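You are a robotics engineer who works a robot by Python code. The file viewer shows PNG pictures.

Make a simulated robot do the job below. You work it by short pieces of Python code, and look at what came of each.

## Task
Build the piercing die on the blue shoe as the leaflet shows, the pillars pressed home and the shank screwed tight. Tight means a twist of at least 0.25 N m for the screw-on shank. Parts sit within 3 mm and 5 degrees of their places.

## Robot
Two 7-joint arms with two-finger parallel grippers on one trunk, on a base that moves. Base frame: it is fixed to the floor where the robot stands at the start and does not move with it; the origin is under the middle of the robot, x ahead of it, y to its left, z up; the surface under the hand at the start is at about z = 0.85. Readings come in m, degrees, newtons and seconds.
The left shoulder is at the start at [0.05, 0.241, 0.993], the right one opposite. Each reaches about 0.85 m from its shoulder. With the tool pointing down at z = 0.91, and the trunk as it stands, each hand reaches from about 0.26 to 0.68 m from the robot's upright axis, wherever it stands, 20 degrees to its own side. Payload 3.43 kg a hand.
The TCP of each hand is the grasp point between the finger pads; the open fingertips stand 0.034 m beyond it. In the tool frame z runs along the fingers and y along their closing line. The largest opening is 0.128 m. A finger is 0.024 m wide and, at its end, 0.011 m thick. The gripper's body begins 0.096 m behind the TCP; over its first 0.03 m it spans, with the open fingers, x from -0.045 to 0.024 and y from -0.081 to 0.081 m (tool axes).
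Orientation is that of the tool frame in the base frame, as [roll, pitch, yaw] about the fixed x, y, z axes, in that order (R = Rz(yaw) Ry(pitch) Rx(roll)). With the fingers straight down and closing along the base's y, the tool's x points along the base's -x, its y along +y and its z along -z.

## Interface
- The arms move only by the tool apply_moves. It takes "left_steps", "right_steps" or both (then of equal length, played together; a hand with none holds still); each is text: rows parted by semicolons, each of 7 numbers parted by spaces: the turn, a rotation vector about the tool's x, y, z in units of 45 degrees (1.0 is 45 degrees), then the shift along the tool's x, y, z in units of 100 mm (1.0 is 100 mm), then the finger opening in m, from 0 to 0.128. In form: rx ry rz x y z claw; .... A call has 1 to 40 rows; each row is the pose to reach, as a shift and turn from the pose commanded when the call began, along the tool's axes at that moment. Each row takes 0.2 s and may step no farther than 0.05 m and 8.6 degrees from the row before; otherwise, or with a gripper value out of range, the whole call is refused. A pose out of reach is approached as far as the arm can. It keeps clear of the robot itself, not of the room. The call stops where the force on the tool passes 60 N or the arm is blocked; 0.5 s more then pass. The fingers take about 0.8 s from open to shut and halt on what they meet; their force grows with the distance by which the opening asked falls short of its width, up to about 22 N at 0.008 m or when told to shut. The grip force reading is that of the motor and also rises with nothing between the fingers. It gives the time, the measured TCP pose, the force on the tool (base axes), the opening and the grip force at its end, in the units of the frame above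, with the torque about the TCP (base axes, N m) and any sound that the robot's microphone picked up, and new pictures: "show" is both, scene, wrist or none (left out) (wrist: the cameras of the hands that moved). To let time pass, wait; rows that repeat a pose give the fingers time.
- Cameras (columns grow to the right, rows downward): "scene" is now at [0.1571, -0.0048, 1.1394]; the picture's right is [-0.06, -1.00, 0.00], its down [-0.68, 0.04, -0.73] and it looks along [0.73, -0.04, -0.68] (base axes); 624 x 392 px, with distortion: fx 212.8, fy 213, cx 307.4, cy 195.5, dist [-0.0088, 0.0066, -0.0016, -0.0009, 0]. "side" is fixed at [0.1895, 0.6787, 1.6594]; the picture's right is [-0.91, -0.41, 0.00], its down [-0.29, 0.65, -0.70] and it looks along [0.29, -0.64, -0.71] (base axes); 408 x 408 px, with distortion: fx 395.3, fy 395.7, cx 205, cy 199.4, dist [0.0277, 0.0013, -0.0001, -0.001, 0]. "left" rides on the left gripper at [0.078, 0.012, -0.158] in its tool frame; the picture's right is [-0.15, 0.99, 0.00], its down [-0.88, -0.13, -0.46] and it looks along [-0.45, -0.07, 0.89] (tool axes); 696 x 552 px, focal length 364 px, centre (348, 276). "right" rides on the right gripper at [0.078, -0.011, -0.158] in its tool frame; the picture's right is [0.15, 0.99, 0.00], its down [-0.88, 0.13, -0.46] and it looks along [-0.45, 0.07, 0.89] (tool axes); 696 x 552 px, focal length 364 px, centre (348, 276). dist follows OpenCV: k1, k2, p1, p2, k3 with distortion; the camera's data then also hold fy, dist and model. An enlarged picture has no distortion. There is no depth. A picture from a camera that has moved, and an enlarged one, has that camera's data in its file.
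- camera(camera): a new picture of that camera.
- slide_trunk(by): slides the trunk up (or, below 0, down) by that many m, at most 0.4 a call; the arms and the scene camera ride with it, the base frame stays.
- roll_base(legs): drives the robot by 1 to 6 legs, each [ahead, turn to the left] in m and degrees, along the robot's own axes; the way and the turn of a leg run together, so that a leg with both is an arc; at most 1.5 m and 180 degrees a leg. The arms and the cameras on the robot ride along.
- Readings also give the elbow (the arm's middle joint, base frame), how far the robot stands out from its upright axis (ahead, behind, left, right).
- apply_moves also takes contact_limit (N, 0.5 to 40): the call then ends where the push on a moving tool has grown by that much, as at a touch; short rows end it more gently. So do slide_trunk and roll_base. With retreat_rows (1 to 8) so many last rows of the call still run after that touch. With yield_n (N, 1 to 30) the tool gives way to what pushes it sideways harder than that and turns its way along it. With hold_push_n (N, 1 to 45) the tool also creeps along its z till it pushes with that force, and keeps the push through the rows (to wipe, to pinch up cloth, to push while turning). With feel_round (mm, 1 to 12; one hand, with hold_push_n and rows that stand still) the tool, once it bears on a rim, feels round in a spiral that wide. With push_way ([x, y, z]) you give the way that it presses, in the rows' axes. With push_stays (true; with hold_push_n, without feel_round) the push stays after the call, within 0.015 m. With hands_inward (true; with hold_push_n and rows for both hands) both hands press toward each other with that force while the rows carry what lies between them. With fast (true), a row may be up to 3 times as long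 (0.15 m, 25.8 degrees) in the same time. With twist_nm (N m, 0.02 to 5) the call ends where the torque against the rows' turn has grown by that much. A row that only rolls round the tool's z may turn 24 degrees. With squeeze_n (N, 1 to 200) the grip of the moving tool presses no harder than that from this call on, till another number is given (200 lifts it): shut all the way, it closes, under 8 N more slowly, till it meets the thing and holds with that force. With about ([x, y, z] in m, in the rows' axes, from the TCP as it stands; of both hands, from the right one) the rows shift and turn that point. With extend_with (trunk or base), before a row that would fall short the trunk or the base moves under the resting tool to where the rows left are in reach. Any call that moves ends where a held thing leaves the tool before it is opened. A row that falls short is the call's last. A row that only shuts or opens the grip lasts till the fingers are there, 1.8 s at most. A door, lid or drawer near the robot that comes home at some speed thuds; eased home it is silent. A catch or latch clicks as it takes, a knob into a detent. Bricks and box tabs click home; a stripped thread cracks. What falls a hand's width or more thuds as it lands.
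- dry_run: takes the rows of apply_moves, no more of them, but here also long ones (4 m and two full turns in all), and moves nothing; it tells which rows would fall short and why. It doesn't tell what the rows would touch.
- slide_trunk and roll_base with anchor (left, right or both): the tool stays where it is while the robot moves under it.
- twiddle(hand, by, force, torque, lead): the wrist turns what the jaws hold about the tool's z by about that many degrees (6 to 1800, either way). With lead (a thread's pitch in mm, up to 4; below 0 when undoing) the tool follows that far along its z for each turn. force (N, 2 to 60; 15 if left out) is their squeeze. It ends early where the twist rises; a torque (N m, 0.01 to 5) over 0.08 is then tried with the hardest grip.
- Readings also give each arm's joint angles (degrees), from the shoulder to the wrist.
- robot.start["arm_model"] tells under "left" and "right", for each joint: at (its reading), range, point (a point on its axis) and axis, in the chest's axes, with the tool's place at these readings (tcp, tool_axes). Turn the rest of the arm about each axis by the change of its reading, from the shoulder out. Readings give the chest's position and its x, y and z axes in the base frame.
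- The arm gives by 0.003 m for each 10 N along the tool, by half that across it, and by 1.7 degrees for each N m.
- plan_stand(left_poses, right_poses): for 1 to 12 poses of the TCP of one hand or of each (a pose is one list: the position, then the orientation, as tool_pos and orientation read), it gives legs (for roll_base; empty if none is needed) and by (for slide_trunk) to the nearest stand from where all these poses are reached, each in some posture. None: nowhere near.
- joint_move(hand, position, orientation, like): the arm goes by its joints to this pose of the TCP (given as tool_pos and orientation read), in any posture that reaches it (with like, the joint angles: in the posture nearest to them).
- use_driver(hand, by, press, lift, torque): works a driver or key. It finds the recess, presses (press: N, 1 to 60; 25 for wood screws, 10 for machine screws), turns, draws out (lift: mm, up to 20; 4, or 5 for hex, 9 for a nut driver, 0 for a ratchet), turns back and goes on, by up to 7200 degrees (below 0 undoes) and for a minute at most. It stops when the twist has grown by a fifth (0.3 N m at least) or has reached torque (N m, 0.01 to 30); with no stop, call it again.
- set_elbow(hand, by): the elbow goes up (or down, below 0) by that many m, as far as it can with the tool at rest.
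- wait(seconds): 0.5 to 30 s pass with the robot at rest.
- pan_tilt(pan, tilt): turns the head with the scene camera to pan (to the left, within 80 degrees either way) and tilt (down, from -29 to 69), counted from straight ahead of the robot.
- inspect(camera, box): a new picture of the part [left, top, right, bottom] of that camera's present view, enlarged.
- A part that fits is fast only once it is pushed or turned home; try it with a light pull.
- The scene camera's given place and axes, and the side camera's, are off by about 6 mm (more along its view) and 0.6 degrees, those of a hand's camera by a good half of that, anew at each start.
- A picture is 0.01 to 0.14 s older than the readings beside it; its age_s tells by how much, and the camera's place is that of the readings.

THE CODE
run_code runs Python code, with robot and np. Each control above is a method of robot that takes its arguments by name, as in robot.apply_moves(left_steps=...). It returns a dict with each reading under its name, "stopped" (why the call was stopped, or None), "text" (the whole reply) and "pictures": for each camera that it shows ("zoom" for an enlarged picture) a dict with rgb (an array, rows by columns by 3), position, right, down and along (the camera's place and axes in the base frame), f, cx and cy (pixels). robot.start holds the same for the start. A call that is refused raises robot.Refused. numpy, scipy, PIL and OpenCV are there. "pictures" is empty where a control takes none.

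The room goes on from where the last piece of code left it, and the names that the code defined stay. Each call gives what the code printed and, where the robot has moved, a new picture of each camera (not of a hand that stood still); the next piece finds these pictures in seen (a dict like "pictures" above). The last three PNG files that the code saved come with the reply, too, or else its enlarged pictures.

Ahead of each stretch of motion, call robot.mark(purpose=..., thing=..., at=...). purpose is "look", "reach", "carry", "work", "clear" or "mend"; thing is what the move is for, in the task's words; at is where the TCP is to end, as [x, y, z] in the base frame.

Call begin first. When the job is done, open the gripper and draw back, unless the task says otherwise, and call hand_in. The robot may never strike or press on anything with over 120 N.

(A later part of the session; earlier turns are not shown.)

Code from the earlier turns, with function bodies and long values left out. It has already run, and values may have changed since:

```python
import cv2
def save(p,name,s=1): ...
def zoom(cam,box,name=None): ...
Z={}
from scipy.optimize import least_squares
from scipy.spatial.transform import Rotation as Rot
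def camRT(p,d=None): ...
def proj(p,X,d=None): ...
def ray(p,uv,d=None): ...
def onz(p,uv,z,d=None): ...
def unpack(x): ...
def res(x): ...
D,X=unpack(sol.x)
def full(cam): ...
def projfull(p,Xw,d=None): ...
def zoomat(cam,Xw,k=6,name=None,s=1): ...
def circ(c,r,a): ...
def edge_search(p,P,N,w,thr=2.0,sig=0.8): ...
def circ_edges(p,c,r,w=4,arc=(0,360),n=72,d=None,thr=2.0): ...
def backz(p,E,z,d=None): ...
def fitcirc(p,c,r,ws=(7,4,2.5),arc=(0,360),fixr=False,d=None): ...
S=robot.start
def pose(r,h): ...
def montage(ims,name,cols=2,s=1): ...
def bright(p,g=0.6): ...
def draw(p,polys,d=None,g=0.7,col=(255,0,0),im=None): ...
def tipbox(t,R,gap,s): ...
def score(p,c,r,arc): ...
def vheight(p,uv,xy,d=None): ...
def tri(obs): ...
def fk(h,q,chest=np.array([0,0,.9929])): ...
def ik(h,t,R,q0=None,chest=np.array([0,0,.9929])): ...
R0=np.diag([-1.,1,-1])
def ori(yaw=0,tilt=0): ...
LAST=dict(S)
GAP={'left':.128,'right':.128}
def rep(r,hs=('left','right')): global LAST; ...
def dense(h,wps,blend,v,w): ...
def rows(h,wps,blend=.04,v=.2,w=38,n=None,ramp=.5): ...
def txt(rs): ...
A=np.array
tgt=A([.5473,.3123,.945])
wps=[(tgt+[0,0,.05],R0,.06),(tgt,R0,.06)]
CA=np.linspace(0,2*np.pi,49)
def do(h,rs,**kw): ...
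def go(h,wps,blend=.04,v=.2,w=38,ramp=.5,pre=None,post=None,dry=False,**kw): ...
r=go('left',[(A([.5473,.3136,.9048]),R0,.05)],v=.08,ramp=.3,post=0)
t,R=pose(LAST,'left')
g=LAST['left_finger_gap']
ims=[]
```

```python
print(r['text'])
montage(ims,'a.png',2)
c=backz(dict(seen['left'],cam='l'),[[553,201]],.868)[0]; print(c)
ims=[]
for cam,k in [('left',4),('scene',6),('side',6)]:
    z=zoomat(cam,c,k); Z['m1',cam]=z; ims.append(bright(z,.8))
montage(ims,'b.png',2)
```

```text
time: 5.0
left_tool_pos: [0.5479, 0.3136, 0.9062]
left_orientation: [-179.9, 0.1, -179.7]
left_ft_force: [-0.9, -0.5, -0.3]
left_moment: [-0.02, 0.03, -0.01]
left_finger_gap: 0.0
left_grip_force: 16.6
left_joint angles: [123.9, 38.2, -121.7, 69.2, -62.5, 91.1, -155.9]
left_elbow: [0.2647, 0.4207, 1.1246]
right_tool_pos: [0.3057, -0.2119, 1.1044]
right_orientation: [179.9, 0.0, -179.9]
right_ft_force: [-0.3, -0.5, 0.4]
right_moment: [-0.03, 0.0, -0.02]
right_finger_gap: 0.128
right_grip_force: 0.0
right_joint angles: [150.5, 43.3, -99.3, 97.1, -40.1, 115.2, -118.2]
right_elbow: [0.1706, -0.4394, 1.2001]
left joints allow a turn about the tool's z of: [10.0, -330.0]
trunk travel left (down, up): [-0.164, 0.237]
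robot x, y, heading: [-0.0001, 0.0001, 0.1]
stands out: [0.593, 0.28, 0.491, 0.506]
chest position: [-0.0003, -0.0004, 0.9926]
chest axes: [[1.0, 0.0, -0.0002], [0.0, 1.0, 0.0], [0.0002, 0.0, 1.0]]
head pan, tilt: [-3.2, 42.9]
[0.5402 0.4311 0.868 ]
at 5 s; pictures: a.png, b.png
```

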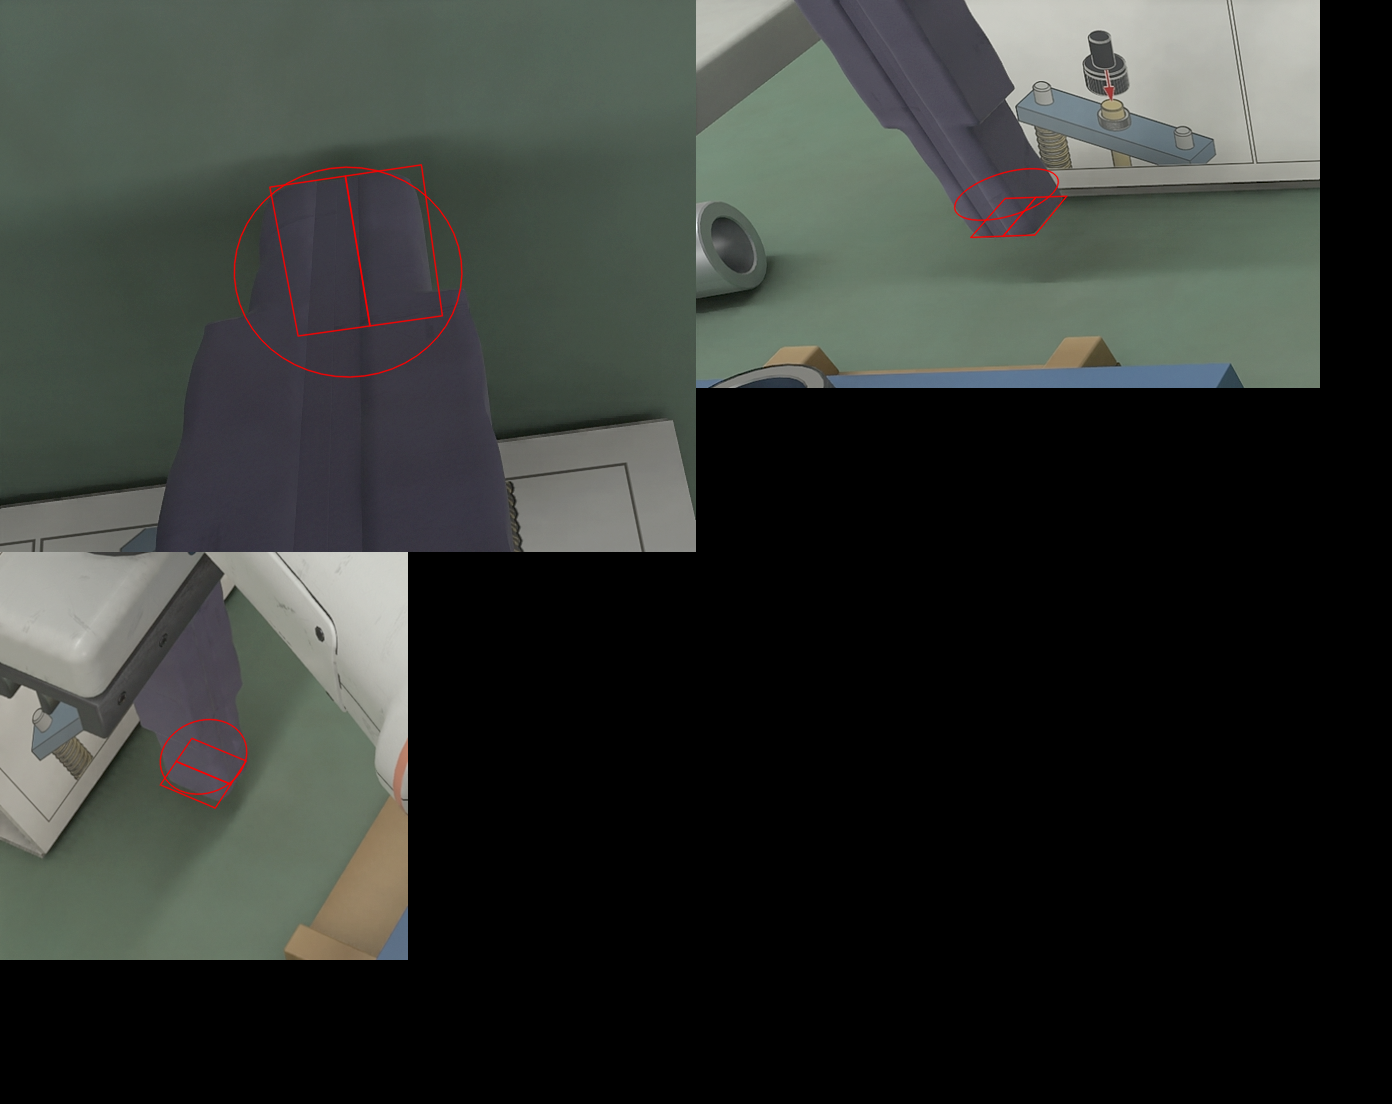

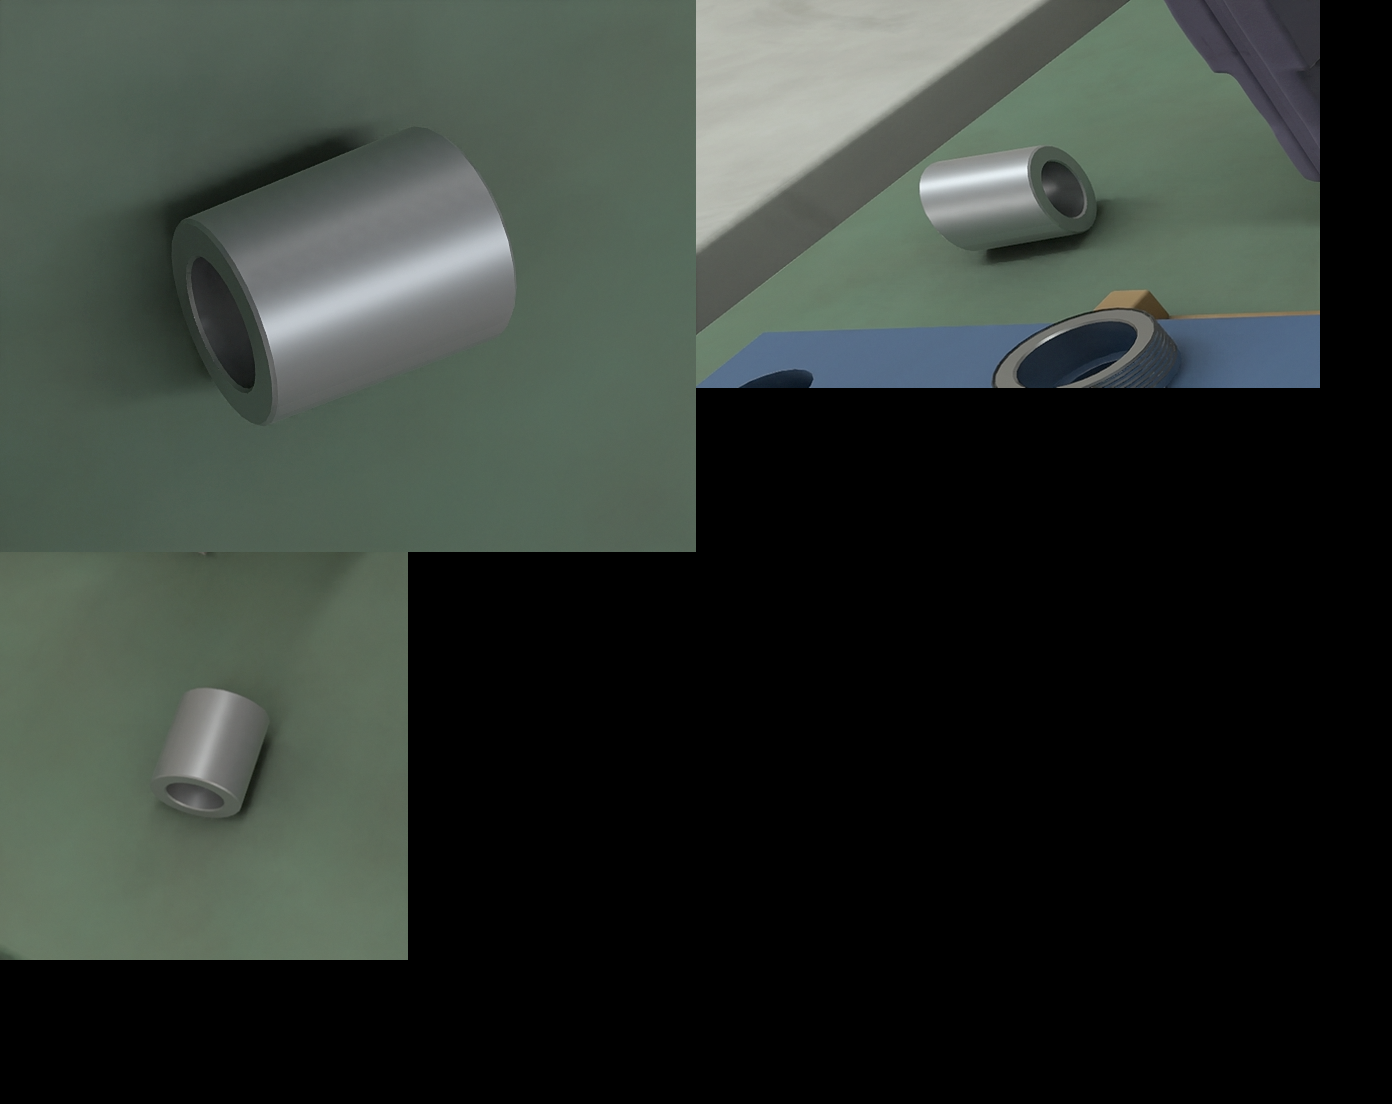

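```python
p=Z['pre1','left']; save(bright(p,.6)[130:350,240:460],'a.png',4)
z=zoomat('left',c,6); Z['m1b','left']=z; save(bright(z,.7),'b.png',1.5)
save(bright(Z['m1','side'],.7)[120:290,130:300],'c.png',5)
```

```text
at 5 s; pictures: a.png, b.png, c.png
```

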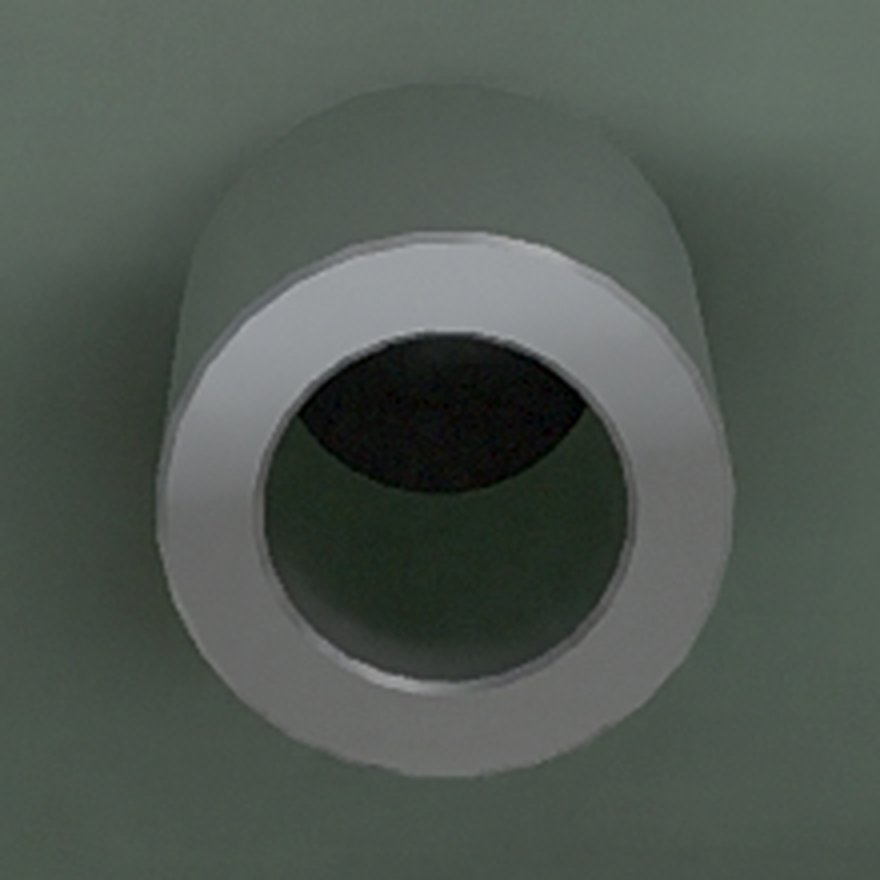

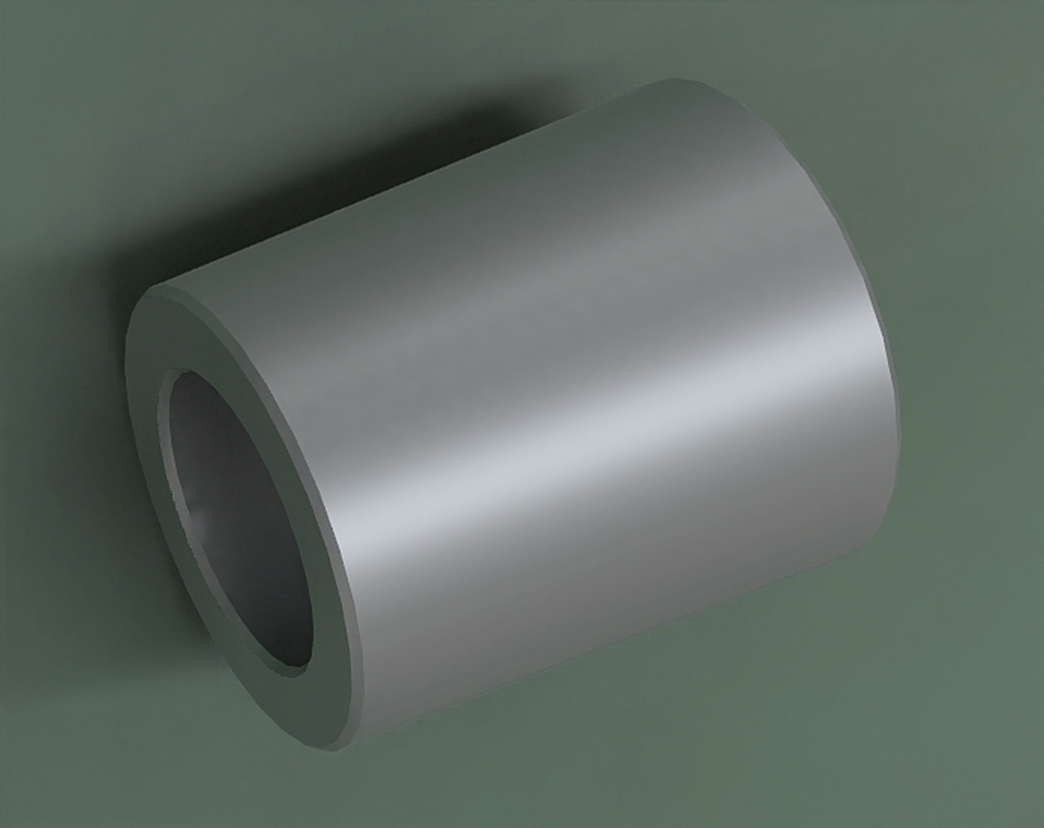

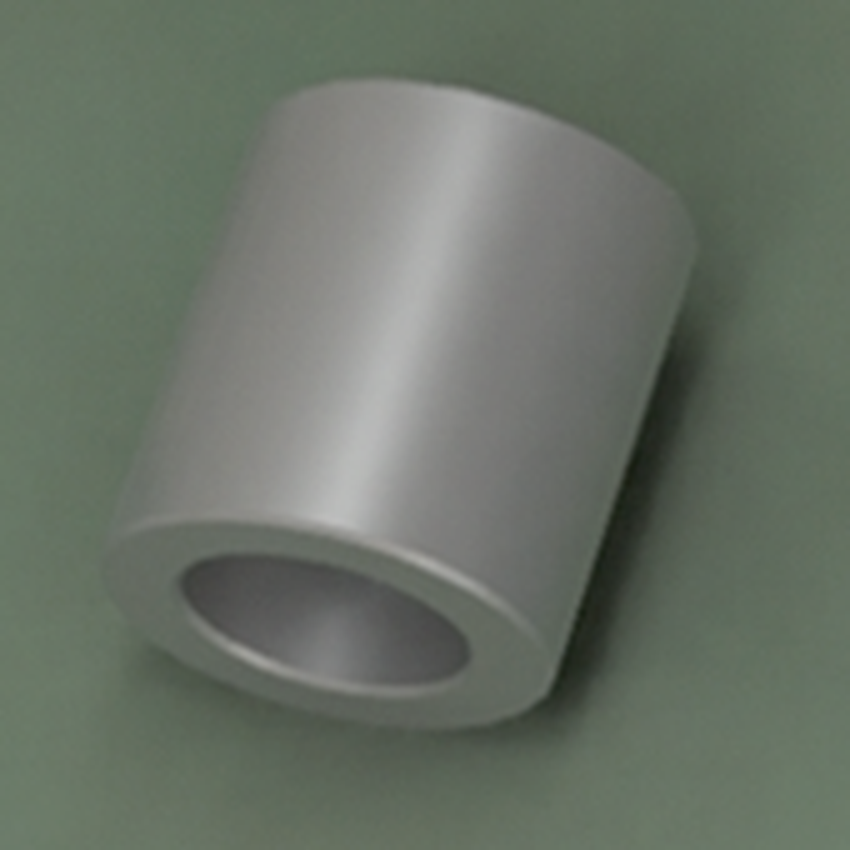

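```python
def unit(v): return np.asarray(v,float)/np.linalg.norm(v)
def cyl_pts(o,c,a,r,s0,s1,rims=(1,1),n=24,side=True,srange=None):
    a=unit(a); e=o-c; e=e-(e@a)*a; ph=np.arccos(min(r/np.linalg.norm(e),.999)); e=unit(e); b=np.cross(a,e); P=[];T=[]
    if side:
        sa,sb=srange or (s0+.002,s1-.002)
        for sg in (1,-1):
            for s in np.linspace(sa,sb,n): P.append(c+r*(np.cos(ph)*e+sg*np.sin(ph)*b)+s*a); T.append(a)
    for s,m in zip((s0,s1),rims):   # m: 1 near arc, 2 far arc, 3 whole
        if not m: continue
        an={1:np.linspace(-ph*.92,ph*.92,n),2:np.linspace(ph*1.08,2*np.pi-ph*1.08,n),3:np.linspace(0,2*np.pi,2*n,endpoint=False)}[m]
        for u in an: P.append(c+s*a+r*(np.cos(u)*e+np.sin(u)*b)); T.append(-np.sin(u)*e+np.cos(u)*b)
    return np.array(P),np.array(T)
def cat(*L): return np.concatenate([l[0] for l in L]),np.concatenate([l[1] for l in L])
def hitbox(o,P,t,R,lo,hi):
    oo=R.T@(o-t); d=(P-t)@R-oo; d=np.where(np.abs(d)<1e-9,1e-9,d); a=(A(lo)-oo)/d; b=(A(hi)-oo)/d
    tn=np.minimum(a,b).max(1); tf=np.maximum(a,b).min(1); return (tn<tf)&(tn<1)&(tf>0)
def finger_occ(h):
    t,R=pose(LAST,h); g=LAST[h+'_finger_gap']/2
    return lambda o,P: hitbox(o,P,t,R,(-.0145,g-.001,-.1),(.0145,g+.018,.035))|hitbox(o,P,t,R,(-.0145,-g-.018,-.1),(.0145,-g+.001,.035))|hitbox(o,P,t,R,(-.045,-.085,-.13),(.022,.085,-.096))
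def dd(p): return p.get('d',D[p['cam']])
def fitmodel(views,model,x0,sig,ws=(10,6,3,2.5),occ=None,thr=1.5,name=None,cols=2):
    x=np.array(x0,float); x0=x.copy(); sig=A(sig,float); O=[camRT(p,dd(p))[1] for p in views]
    for w in ws:
        ob=[]
        for p,o in zip(views,O):
            P,T=model(x,o); q=proj(p,P,dd(p)); tt=proj(p,P+1e-4*T,dd(p))-q; N=np.stack([tt[:,1],-tt[:,0]],-1); N/=np.linalg.norm(N,axis=1)[:,None]
            E,ok=edge_search(p,q,N,w,thr)
            if occ is not None: ok&=~occ(o,P)
            ob.append((E,N,ok))
        def f(x): return np.concatenate([((proj(p,model(x,o)[0],dd(p))-E)*N).sum(1)[ok] for p,o,(E,N,ok) in zip(views,O,ob)])
        def g(x):
            r=f(x); k=max(.5,w/5); return np.r_[np.sign(r)*k*np.sqrt(np.log1p((r/k)**2)),(x-x0)/sig]
        s=least_squares(g,x,x_scale=sig); x=s.x
    r=f(x); ims=[]
    for p,o,(E,N,ok) in zip(views,O,ob):
        im=bright(p,.7).copy(); q=proj(p,model(x,o)[0],dd(p)); e=np.abs(((q-E)*N).sum(1))
        for qq,k,ee in zip(q,ok,e):
            if k: cv2.circle(im,tuple(np.round((qq-.5)*16).astype(int).tolist()),16,(0,255,0) if ee<1 else (255,0,0),-1,cv2.LINE_AA,4)
        ims.append(im)
    if name: montage(ims,name,min(cols,len(ims)))
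    return x,'n %d med %.2f px inl %.2f'%(len(r),np.median(np.abs(r)),np.mean(np.abs(r)<1))
rr=robot.camera(camera='left'); print(rr['text'][:300])
def m_lying(x,o):
    a=A([-np.sin(x[3]),np.cos(x[3]),0]); f=(o-x[:3])@a>0
    return cyl_pts(o,x[:3],a,.016,-.0156,.0156,rims=(1,2) if f else (2,1))
vs=[Z['m1','left'],Z['m1','scene'],Z['m1','side']]
x,info=fitmodel(vs,m_lying,[.5402,.4311,.868,.17],[.01,.01,.01,.2],ws=(16,10,6,4),name='a.png'); print(x,np.degrees(x[3]),info)
for v in vs:
    xx,info=fitmodel([v],m_lying,x,[.01,.01,.00001,.2]); print(xx,np.degrees(xx[3]),info)
xb=x
```

```text
taken
[0.5411 0.4299 0.8662 0.2705] 15.496627775036066 n 223 med 0.97 px inl 0.50
[0.5411 0.4299 0.8662 0.2674] 15.321147234176491 n 90 med 0.58 px inl 0.70
[0.5406 0.4304 0.8662 0.2647] 15.16891900808481 n 94 med 0.15 px inl 0.98
[0.5396 0.4285 0.8662 0.2751] 15.76471226335137 n 92 med 0.19 px inl 0.85
at 5 s; pictures: a.png
```

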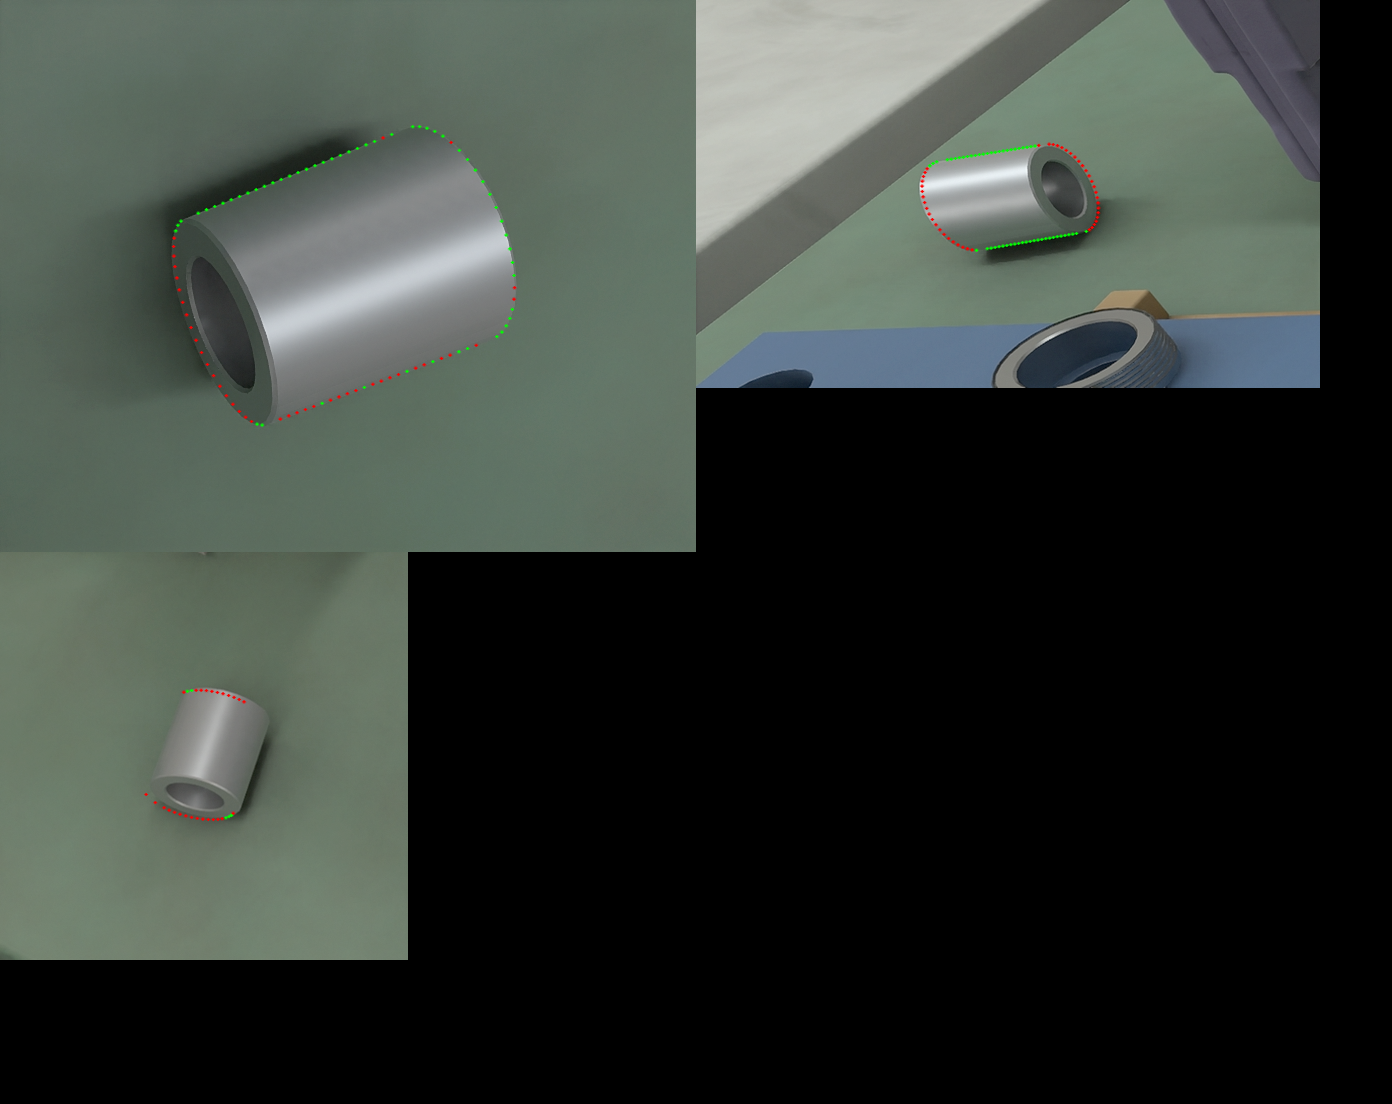

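```python
def box(t,R,lo,hi):
    L=[]
    for z in (lo[2],hi[2]): L.append([t+R@A(v) for v in [(lo[0],lo[1],z),(hi[0],lo[1],z),(hi[0],hi[1],z),(lo[0],hi[1],z),(lo[0],lo[1],z)]])
    for x in (lo[0],hi[0]):
        for y in (lo[1],hi[1]): L.append([t+R@A((x,y,lo[2])),t+R@A((x,y,hi[2]))])
    return L
t,R=pose(LAST,'left'); B=box(t,R,(-.045,-.081,-.126),(.024,.081,-.096))+box(t,R,(.066,-.01,-.17),(.09,.034,-.146))
ims=[draw(zoomat('scene',t+[0,0,.12],2.5),B),draw(zoomat('side',t+[0,0,.12],2.5),B)]
t,R=pose(LAST,'right'); B=box(t,R,(-.045,-.081,-.126),(.024,.081,-.096))+box(t,R,(.066,-.034,-.17),(.09,.01,-.146))
ims.append(draw(zoomat('side',t+[0,0,.12],3),B))
ims.append(draw(zoomat('side',t+[0,0,.02],6),[tipbox(t,R,.128,1),tipbox(t,R,.128,-1)]))
montage(ims,'a.png',2,1.1)
```

```text
at 5 s; pictures: a.png
```

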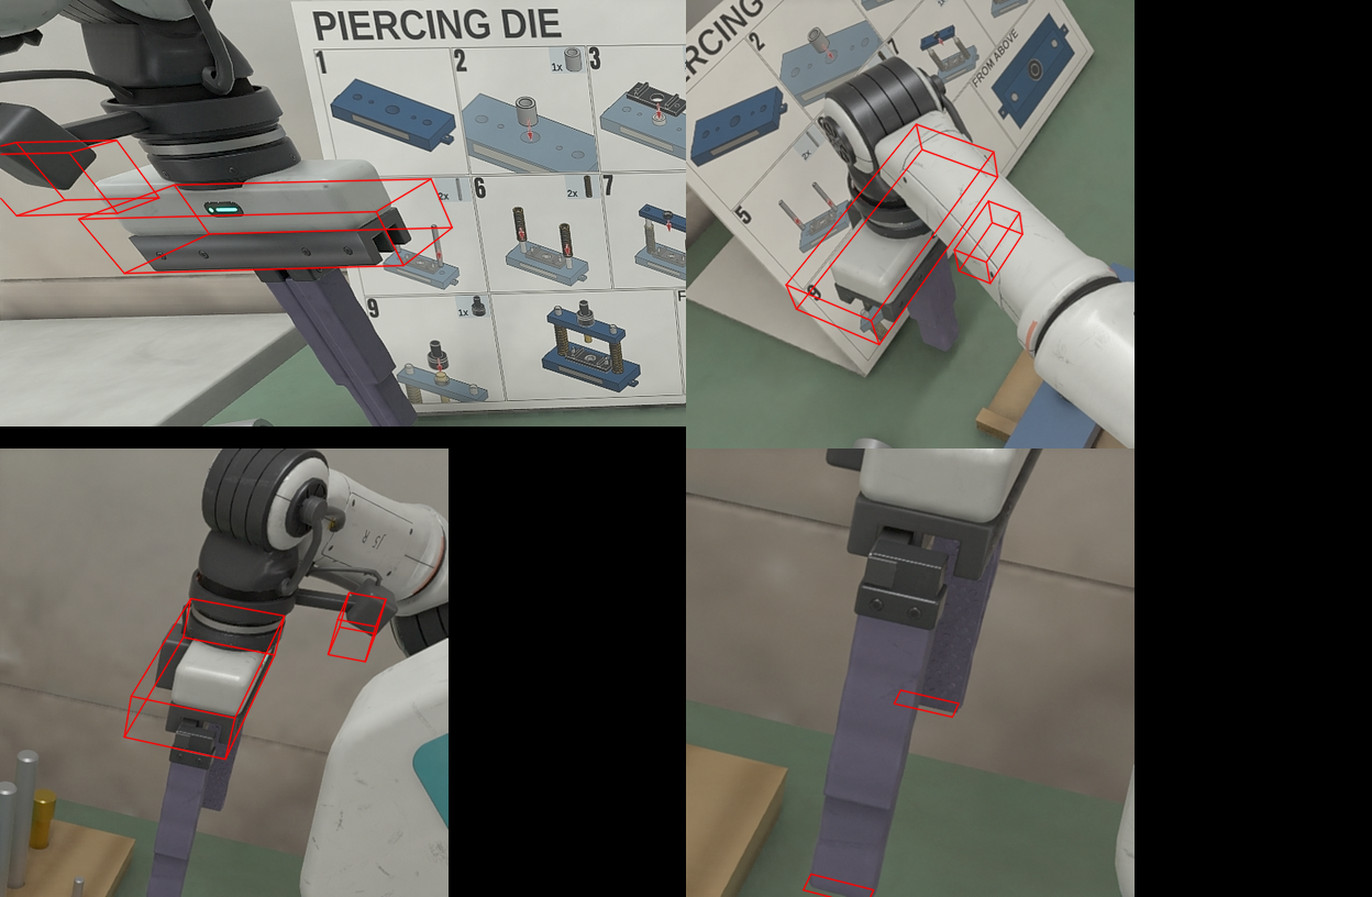

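```python
yawb=90+15.3; ab=A([-np.sin(np.radians(15.3)),np.cos(np.radians(15.3)),0]); Rp=ori(yawb,25)
cb=A([.541,.430,.866]); tip=cb+ab*(.010-.016)+[0,0,-.0095]; G=tip-.034*Rp[:,2]; print(G)
print(ik('left',G,Rp,LAST['left_joint angles']))
for yw in (90,105,120):
    Rq=ori(yw,-65); print(yw,ik('left',A([.395,-.039,.895])-.025*Rq[:,2],Rq,LAST['left_joint angles']))
pre=G+[0,0,.04]
wps=[(A([.545,.34,.955]),ori(35,5),.04),(pre,Rp,.056)]
r=go('left',wps,dry=True)
if 'every row' in r['text']:
    robot.mark(purpose='mend',thing='die button',at=G.tolist())
    r=go('left',wps)
    t,R=pose(LAST,'left'); g=LAST['left_finger_gap']; ims=[]; vs=[]
    for cam,k in [('left',3),('scene',6),('side',6)]:
        z=zoomat(cam,cb+[0,0,.015],k); vs.append(z); ims.append(draw(z,[tipbox(t,R,g,1),tipbox(t,R,g,-1)]))
        xx,info=fitmodel([z],m_lying,xb,[.01,.01,.00001,.2],ws=(16,10,6,3)); print(cam,xx,np.degrees(xx[3]),info)
    montage(ims,'a.png')
```

```text
[0.5464 0.4104 0.8873]
(array([ 126.,   29., -142.,   64.,  -69.,   93.,  -57.]), np.float64(0.0), array([0.2828, 0.3816, 1.1432]))
90 (array([ 122.,   44., -125.,  118.,   -0.,   24.,  -85.]), np.float64(0.0), array([0.2559, 0.4441, 1.1065]))
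105 (array([ 103.,   53., -102.,  131.,  -91.,   19.,    7.]), np.float64(0.0), array([0.2485, 0.4762, 1.0356]))
120 (array([  45.,   32.,  -40.,  141., -128.,   71.,   22.]), np.float64(0.0), array([0.2508, 0.3954, 0.8129]))
17 rows: every row is in reach
t 9.0 stopped: None chest [-0.0005, -0.0004, 0.993]
  left [0.5472, 0.4117, 0.9285] [179.9, 25.2, -75.3] F [-0.3, 0.1, 0.1] M [-0.01, -0.03, -0.03] gap 0.0543 0.1 q [125.2, 30.9, -131.9, 59.7, -75.3, 101.3, -60.0]
  extra {"left joints allow a turn about the tool's z of": [110.0, -230.0]}
  miss mm [0.8 1.3 1.2]
left [0.5431 0.4298 0.8662 0.269 ] 15.41291673841349 n 86 med 0.41 px inl 0.92
scene [0.5406 0.4304 0.8662 0.266 ] 15.240249398399868 n 83 med 0.18 px inl 0.95
side [0.5395 0.4285 0.8662 0.2695] 15.439946420561844 n 88 med 0.22 px inl 0.78
at 9 s; pictures: scene, left, side, a.png
```

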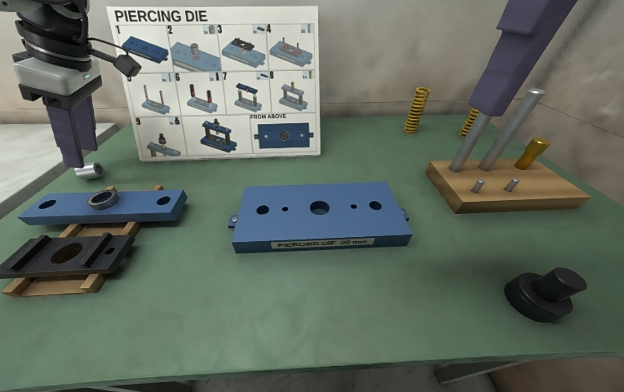

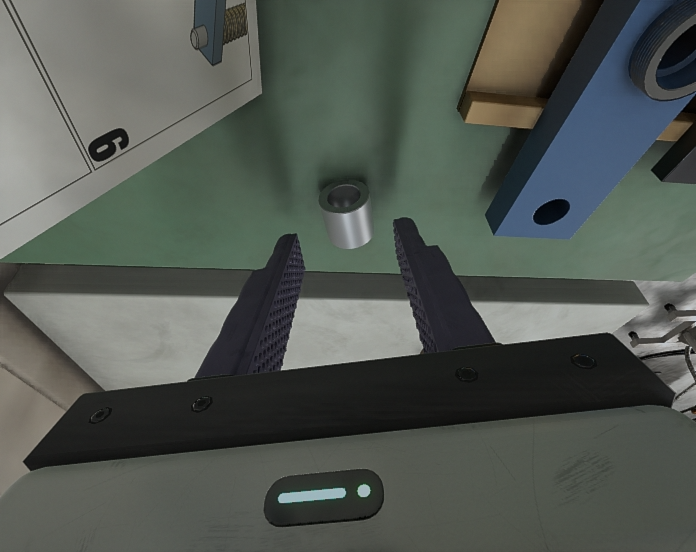

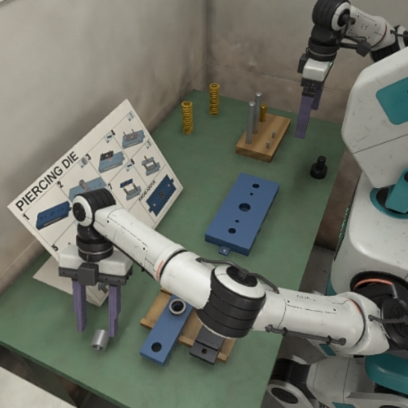

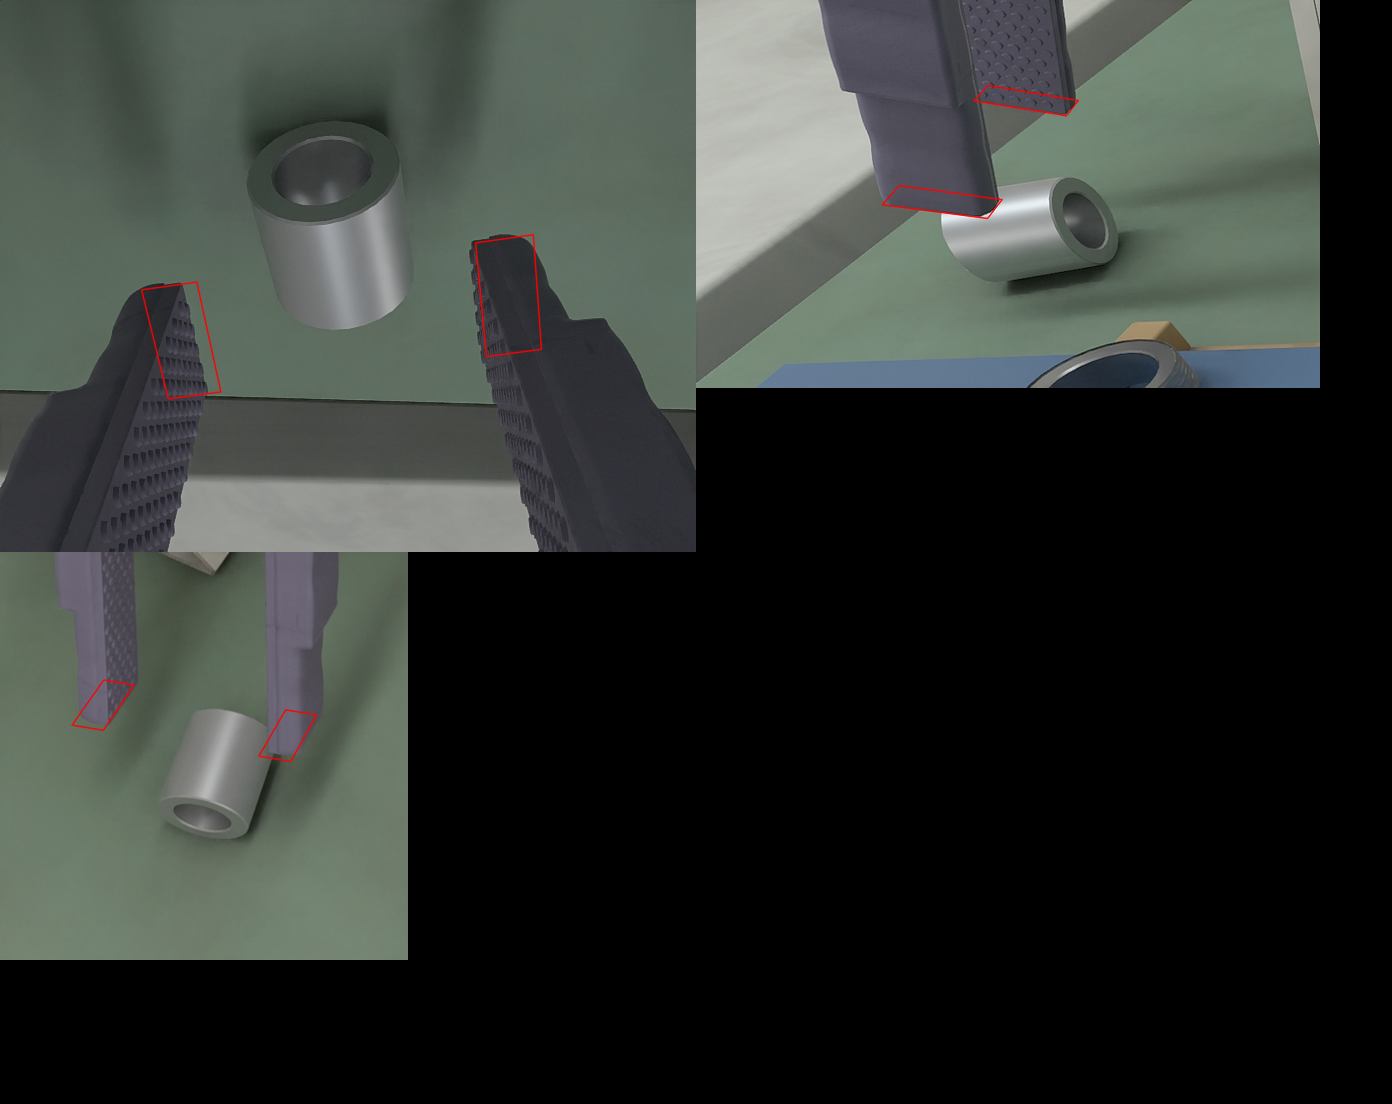

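```python
r=go('left',[(G+[.001,0,0],Rp,.044)],v=.06,ramp=.3,contact_limit=5)
def look(h,pt,cams=None,name='a.png',extra=[]):
    t,R=pose(LAST,h); g=LAST[h+'_finger_gap']; ims=[]; vs=[]
    for cam,k in cams or [(h,3),('scene',6),('side',6)]:
        z=zoomat(cam,pt,k); vs.append(z); ims.append(draw(z,[tipbox(t,R,g,1),tipbox(t,R,g,-1)]+extra))
    if name: montage(ims,name)
    return vs
vs=look('left',cb)
for z in vs[:1]:
    xx,info=fitmodel([z],m_lying,xb,[.01,.01,.01,.2],ws=(16,10,6,3),occ=finger_occ('left')); t,R=pose(LAST,'left'); print(xx,np.degrees(xx[3]),info,R.T@(xx[:3]-t))
```

```text
t 11.2 stopped: None chest [-0.0004, -0.0003, 0.9931]
  left [0.5465, 0.4102, 0.8859] [-179.9, 25.1, -74.6] F [1.0, 0.7, -0.3] M [-0.01, -0.02, 0.01] gap 0.0453 0.1 q [121.0, 33.3, -129.5, 63.6, -78.4, 98.6, -55.6]
  extra {"left joints allow a turn about the tool's z of": [110.0, -230.0]}
  miss mm [-0.9 -0.2 -1.4]
[0.5424 0.4288 0.8667 0.2754] 15.779730518674755 n 89 med 0.30 px inl 0.90 [-0.0091 -0.001   0.0254]
at 11 s; pictures: scene, left, side, a.png
```

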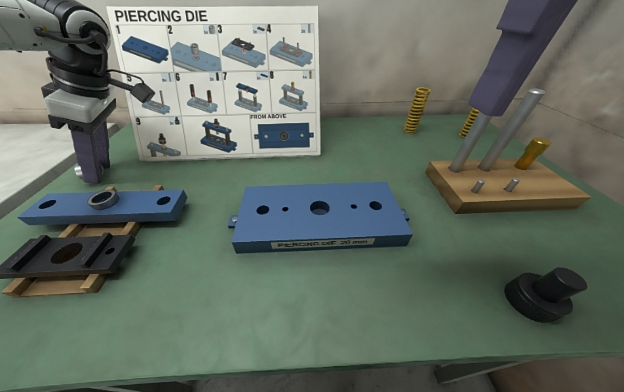

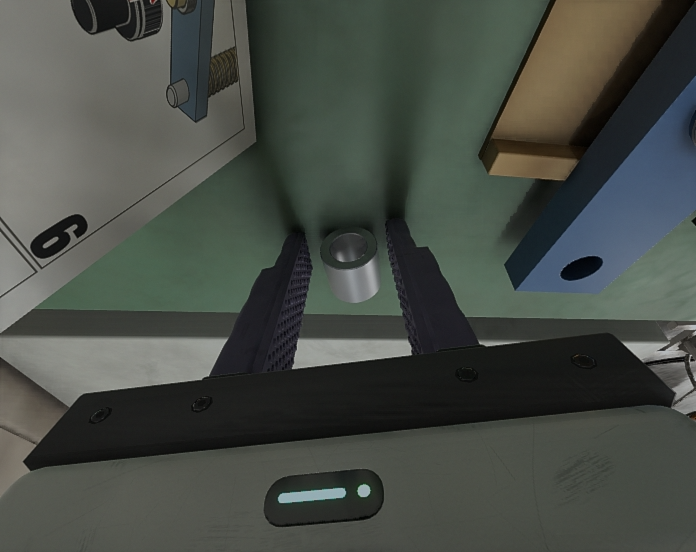

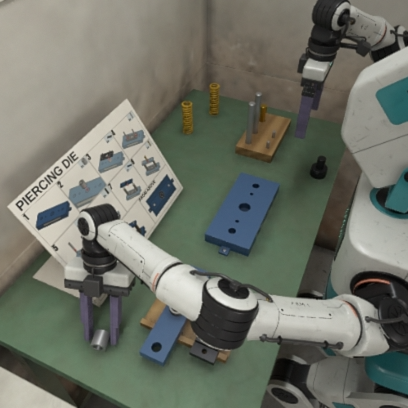

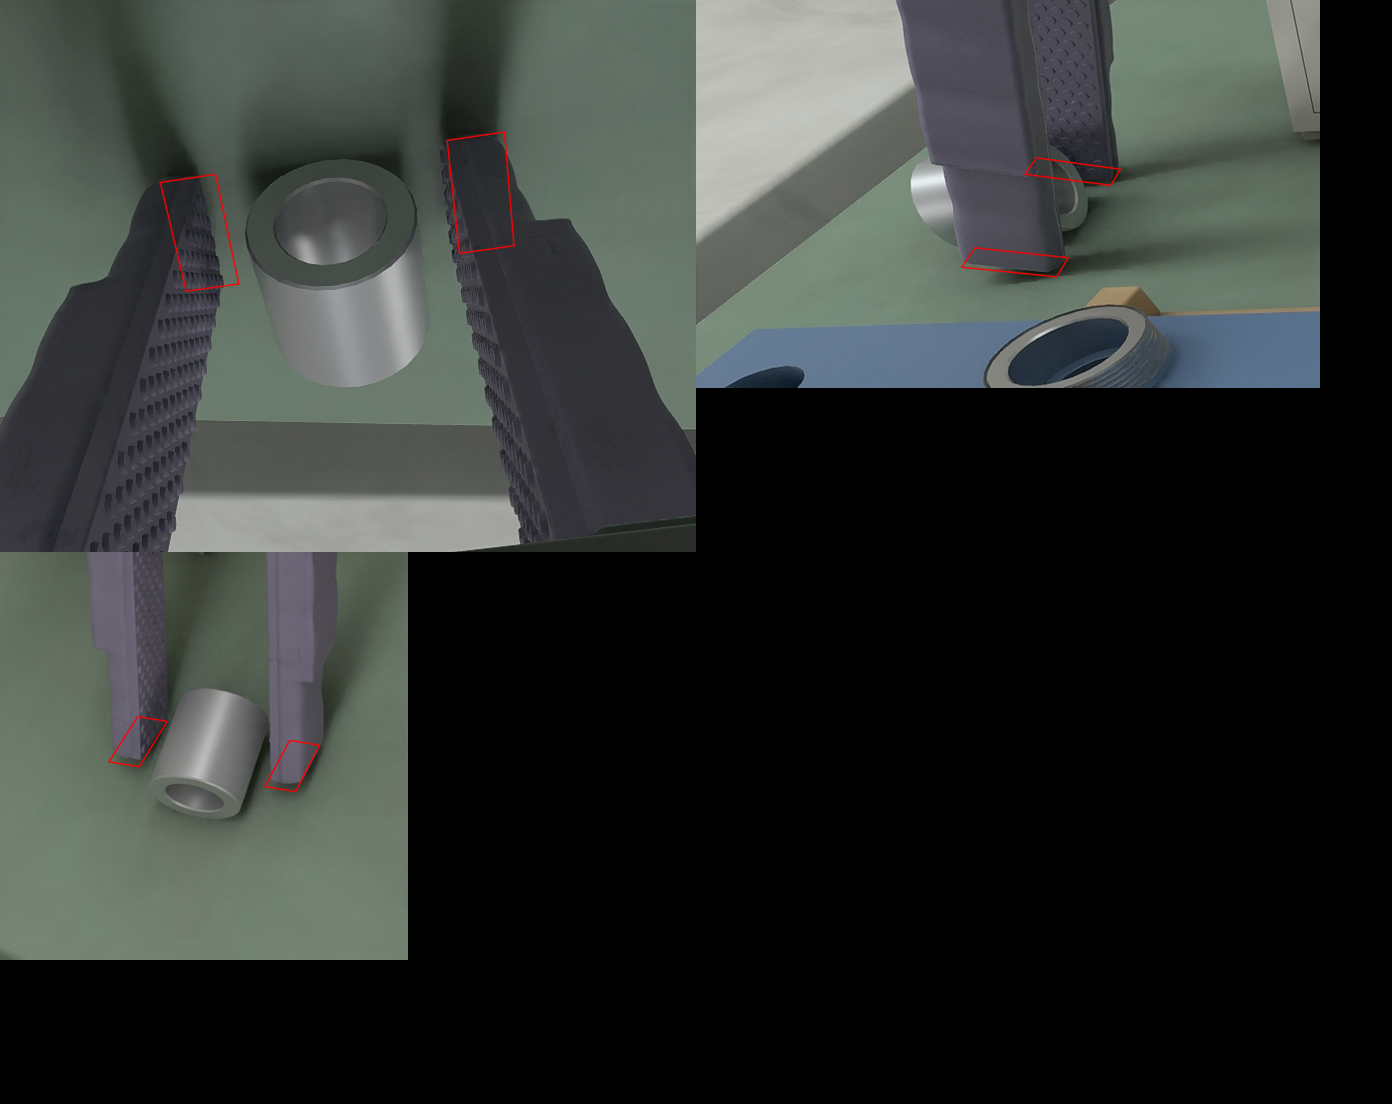

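```python
r=do('left',[np.r_[np.zeros(6),.024]],squeeze_n=7)
vs=look('left',cb)
def m_cyl_tool(h,r_,s0,s1,rims):
    t,R=pose(LAST,h)
    def m(x,o):
        a=R@Rot.from_euler('xy',x[3:5]).apply([0,0,1.]); return cyl_pts(o,t+R@x[:3],a,r_,s0,s1,rims)
    return m
xh,info=fitmodel(vs[:1],m_cyl_tool('left',.016,-.0156,.0156,(2,1)),[-.009,-.001,.0254,0,np.radians(-65)],[.01,.01,.01,.1,.1],occ=finger_occ('left')); print(xh,np.degrees(xh[3:]),info)
```

```text
t 12.9 stopped: None chest [-0.0004, -0.0004, 0.9931]
  left [0.5466, 0.4102, 0.8859] [-180.0, 24.9, -74.6] F [0.8, 0.0, -0.1] M [0.04, 0.01, 0.02] gap 0.0309 6.3 q [121.0, 33.3, -129.4, 63.5, -78.4, 98.6, -55.6]
  extra {'left_mean force': [0.01, -0.23, -0.16], 'right_mean force': [0.1, -0.21, 0.19], "left joints allow a turn about the tool's z of": [110.0, -230.0]}
  miss mm [0.1 0.  0. ]
[-0.0093 -0.0023  0.0266 -0.0159 -1.1517] [ -0.9106 -65.9852] n 63 med 0.23 px inl 0.76
at 13 s; pictures: scene, left, side, a.png
```

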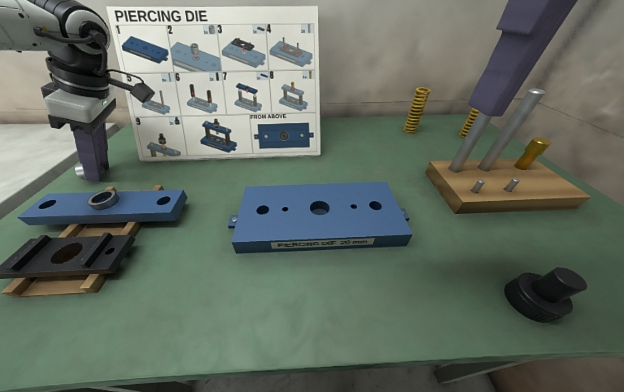

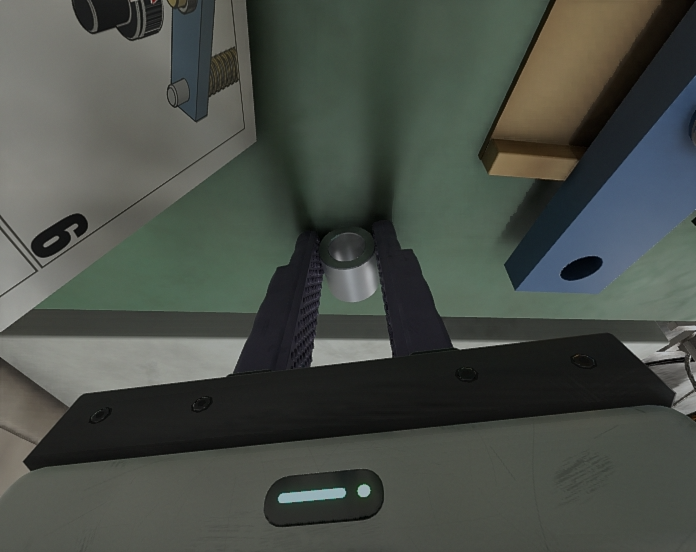

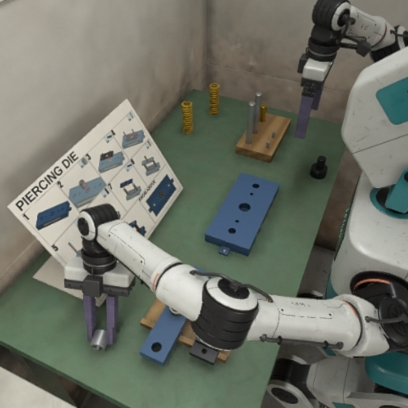

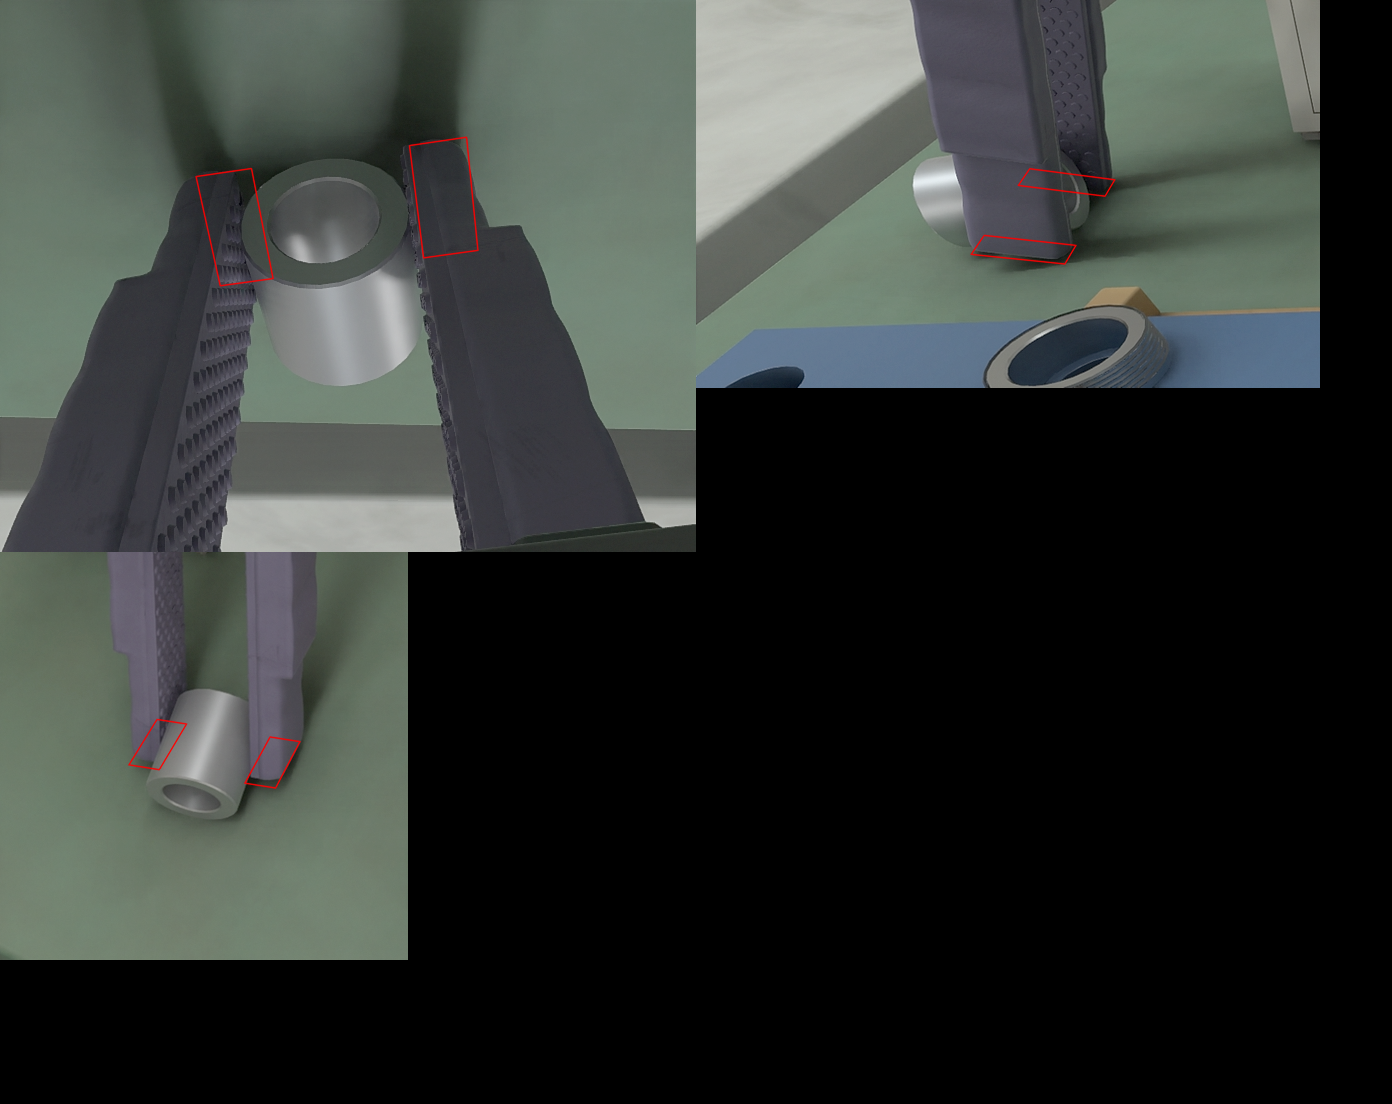

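```python
hb=A([-.0091,-.0008,.0254])
for yw in (50,65,80,90):
    Rq=ori(yw,-65); print(yw,ik('left',A([.395,-.039,.904])-Rq@hb,Rq,LAST['left_joint angles']))
Rq=ori(85,-65); tq=A([.395,-.039,.904])-Rq@hb
t,R=pose(LAST,'left')
wps=[(t+[-.005,0,.07],ori(105,22)),(tq+[0.005,0.01,.05],ori(86,-62)),(tq,Rq)]
r=go('left',wps,dry=True)
```

```text
50 (array([ 92.,  26., -87.,  76., -25.,  82., -82.]), np.float64(0.0), array([0.3377, 0.3577, 1.0033]))
65 (array([ 93.,  37., -89.,  93., -28.,  63., -73.]), np.float64(0.0), array([0.31  , 0.4107, 1.0062]))
80 (array([ 95.,  46., -91., 108., -34.,  45., -59.]), np.float64(0.0), array([0.2803, 0.4485, 1.0139]))
90 (array([100.,  50., -96., 118., -43.,  32., -45.]), np.float64(0.0), array([0.2631, 0.4645, 1.0275]))
17 rows: every row is in reach
at 13 s; pictures: scene, side
```

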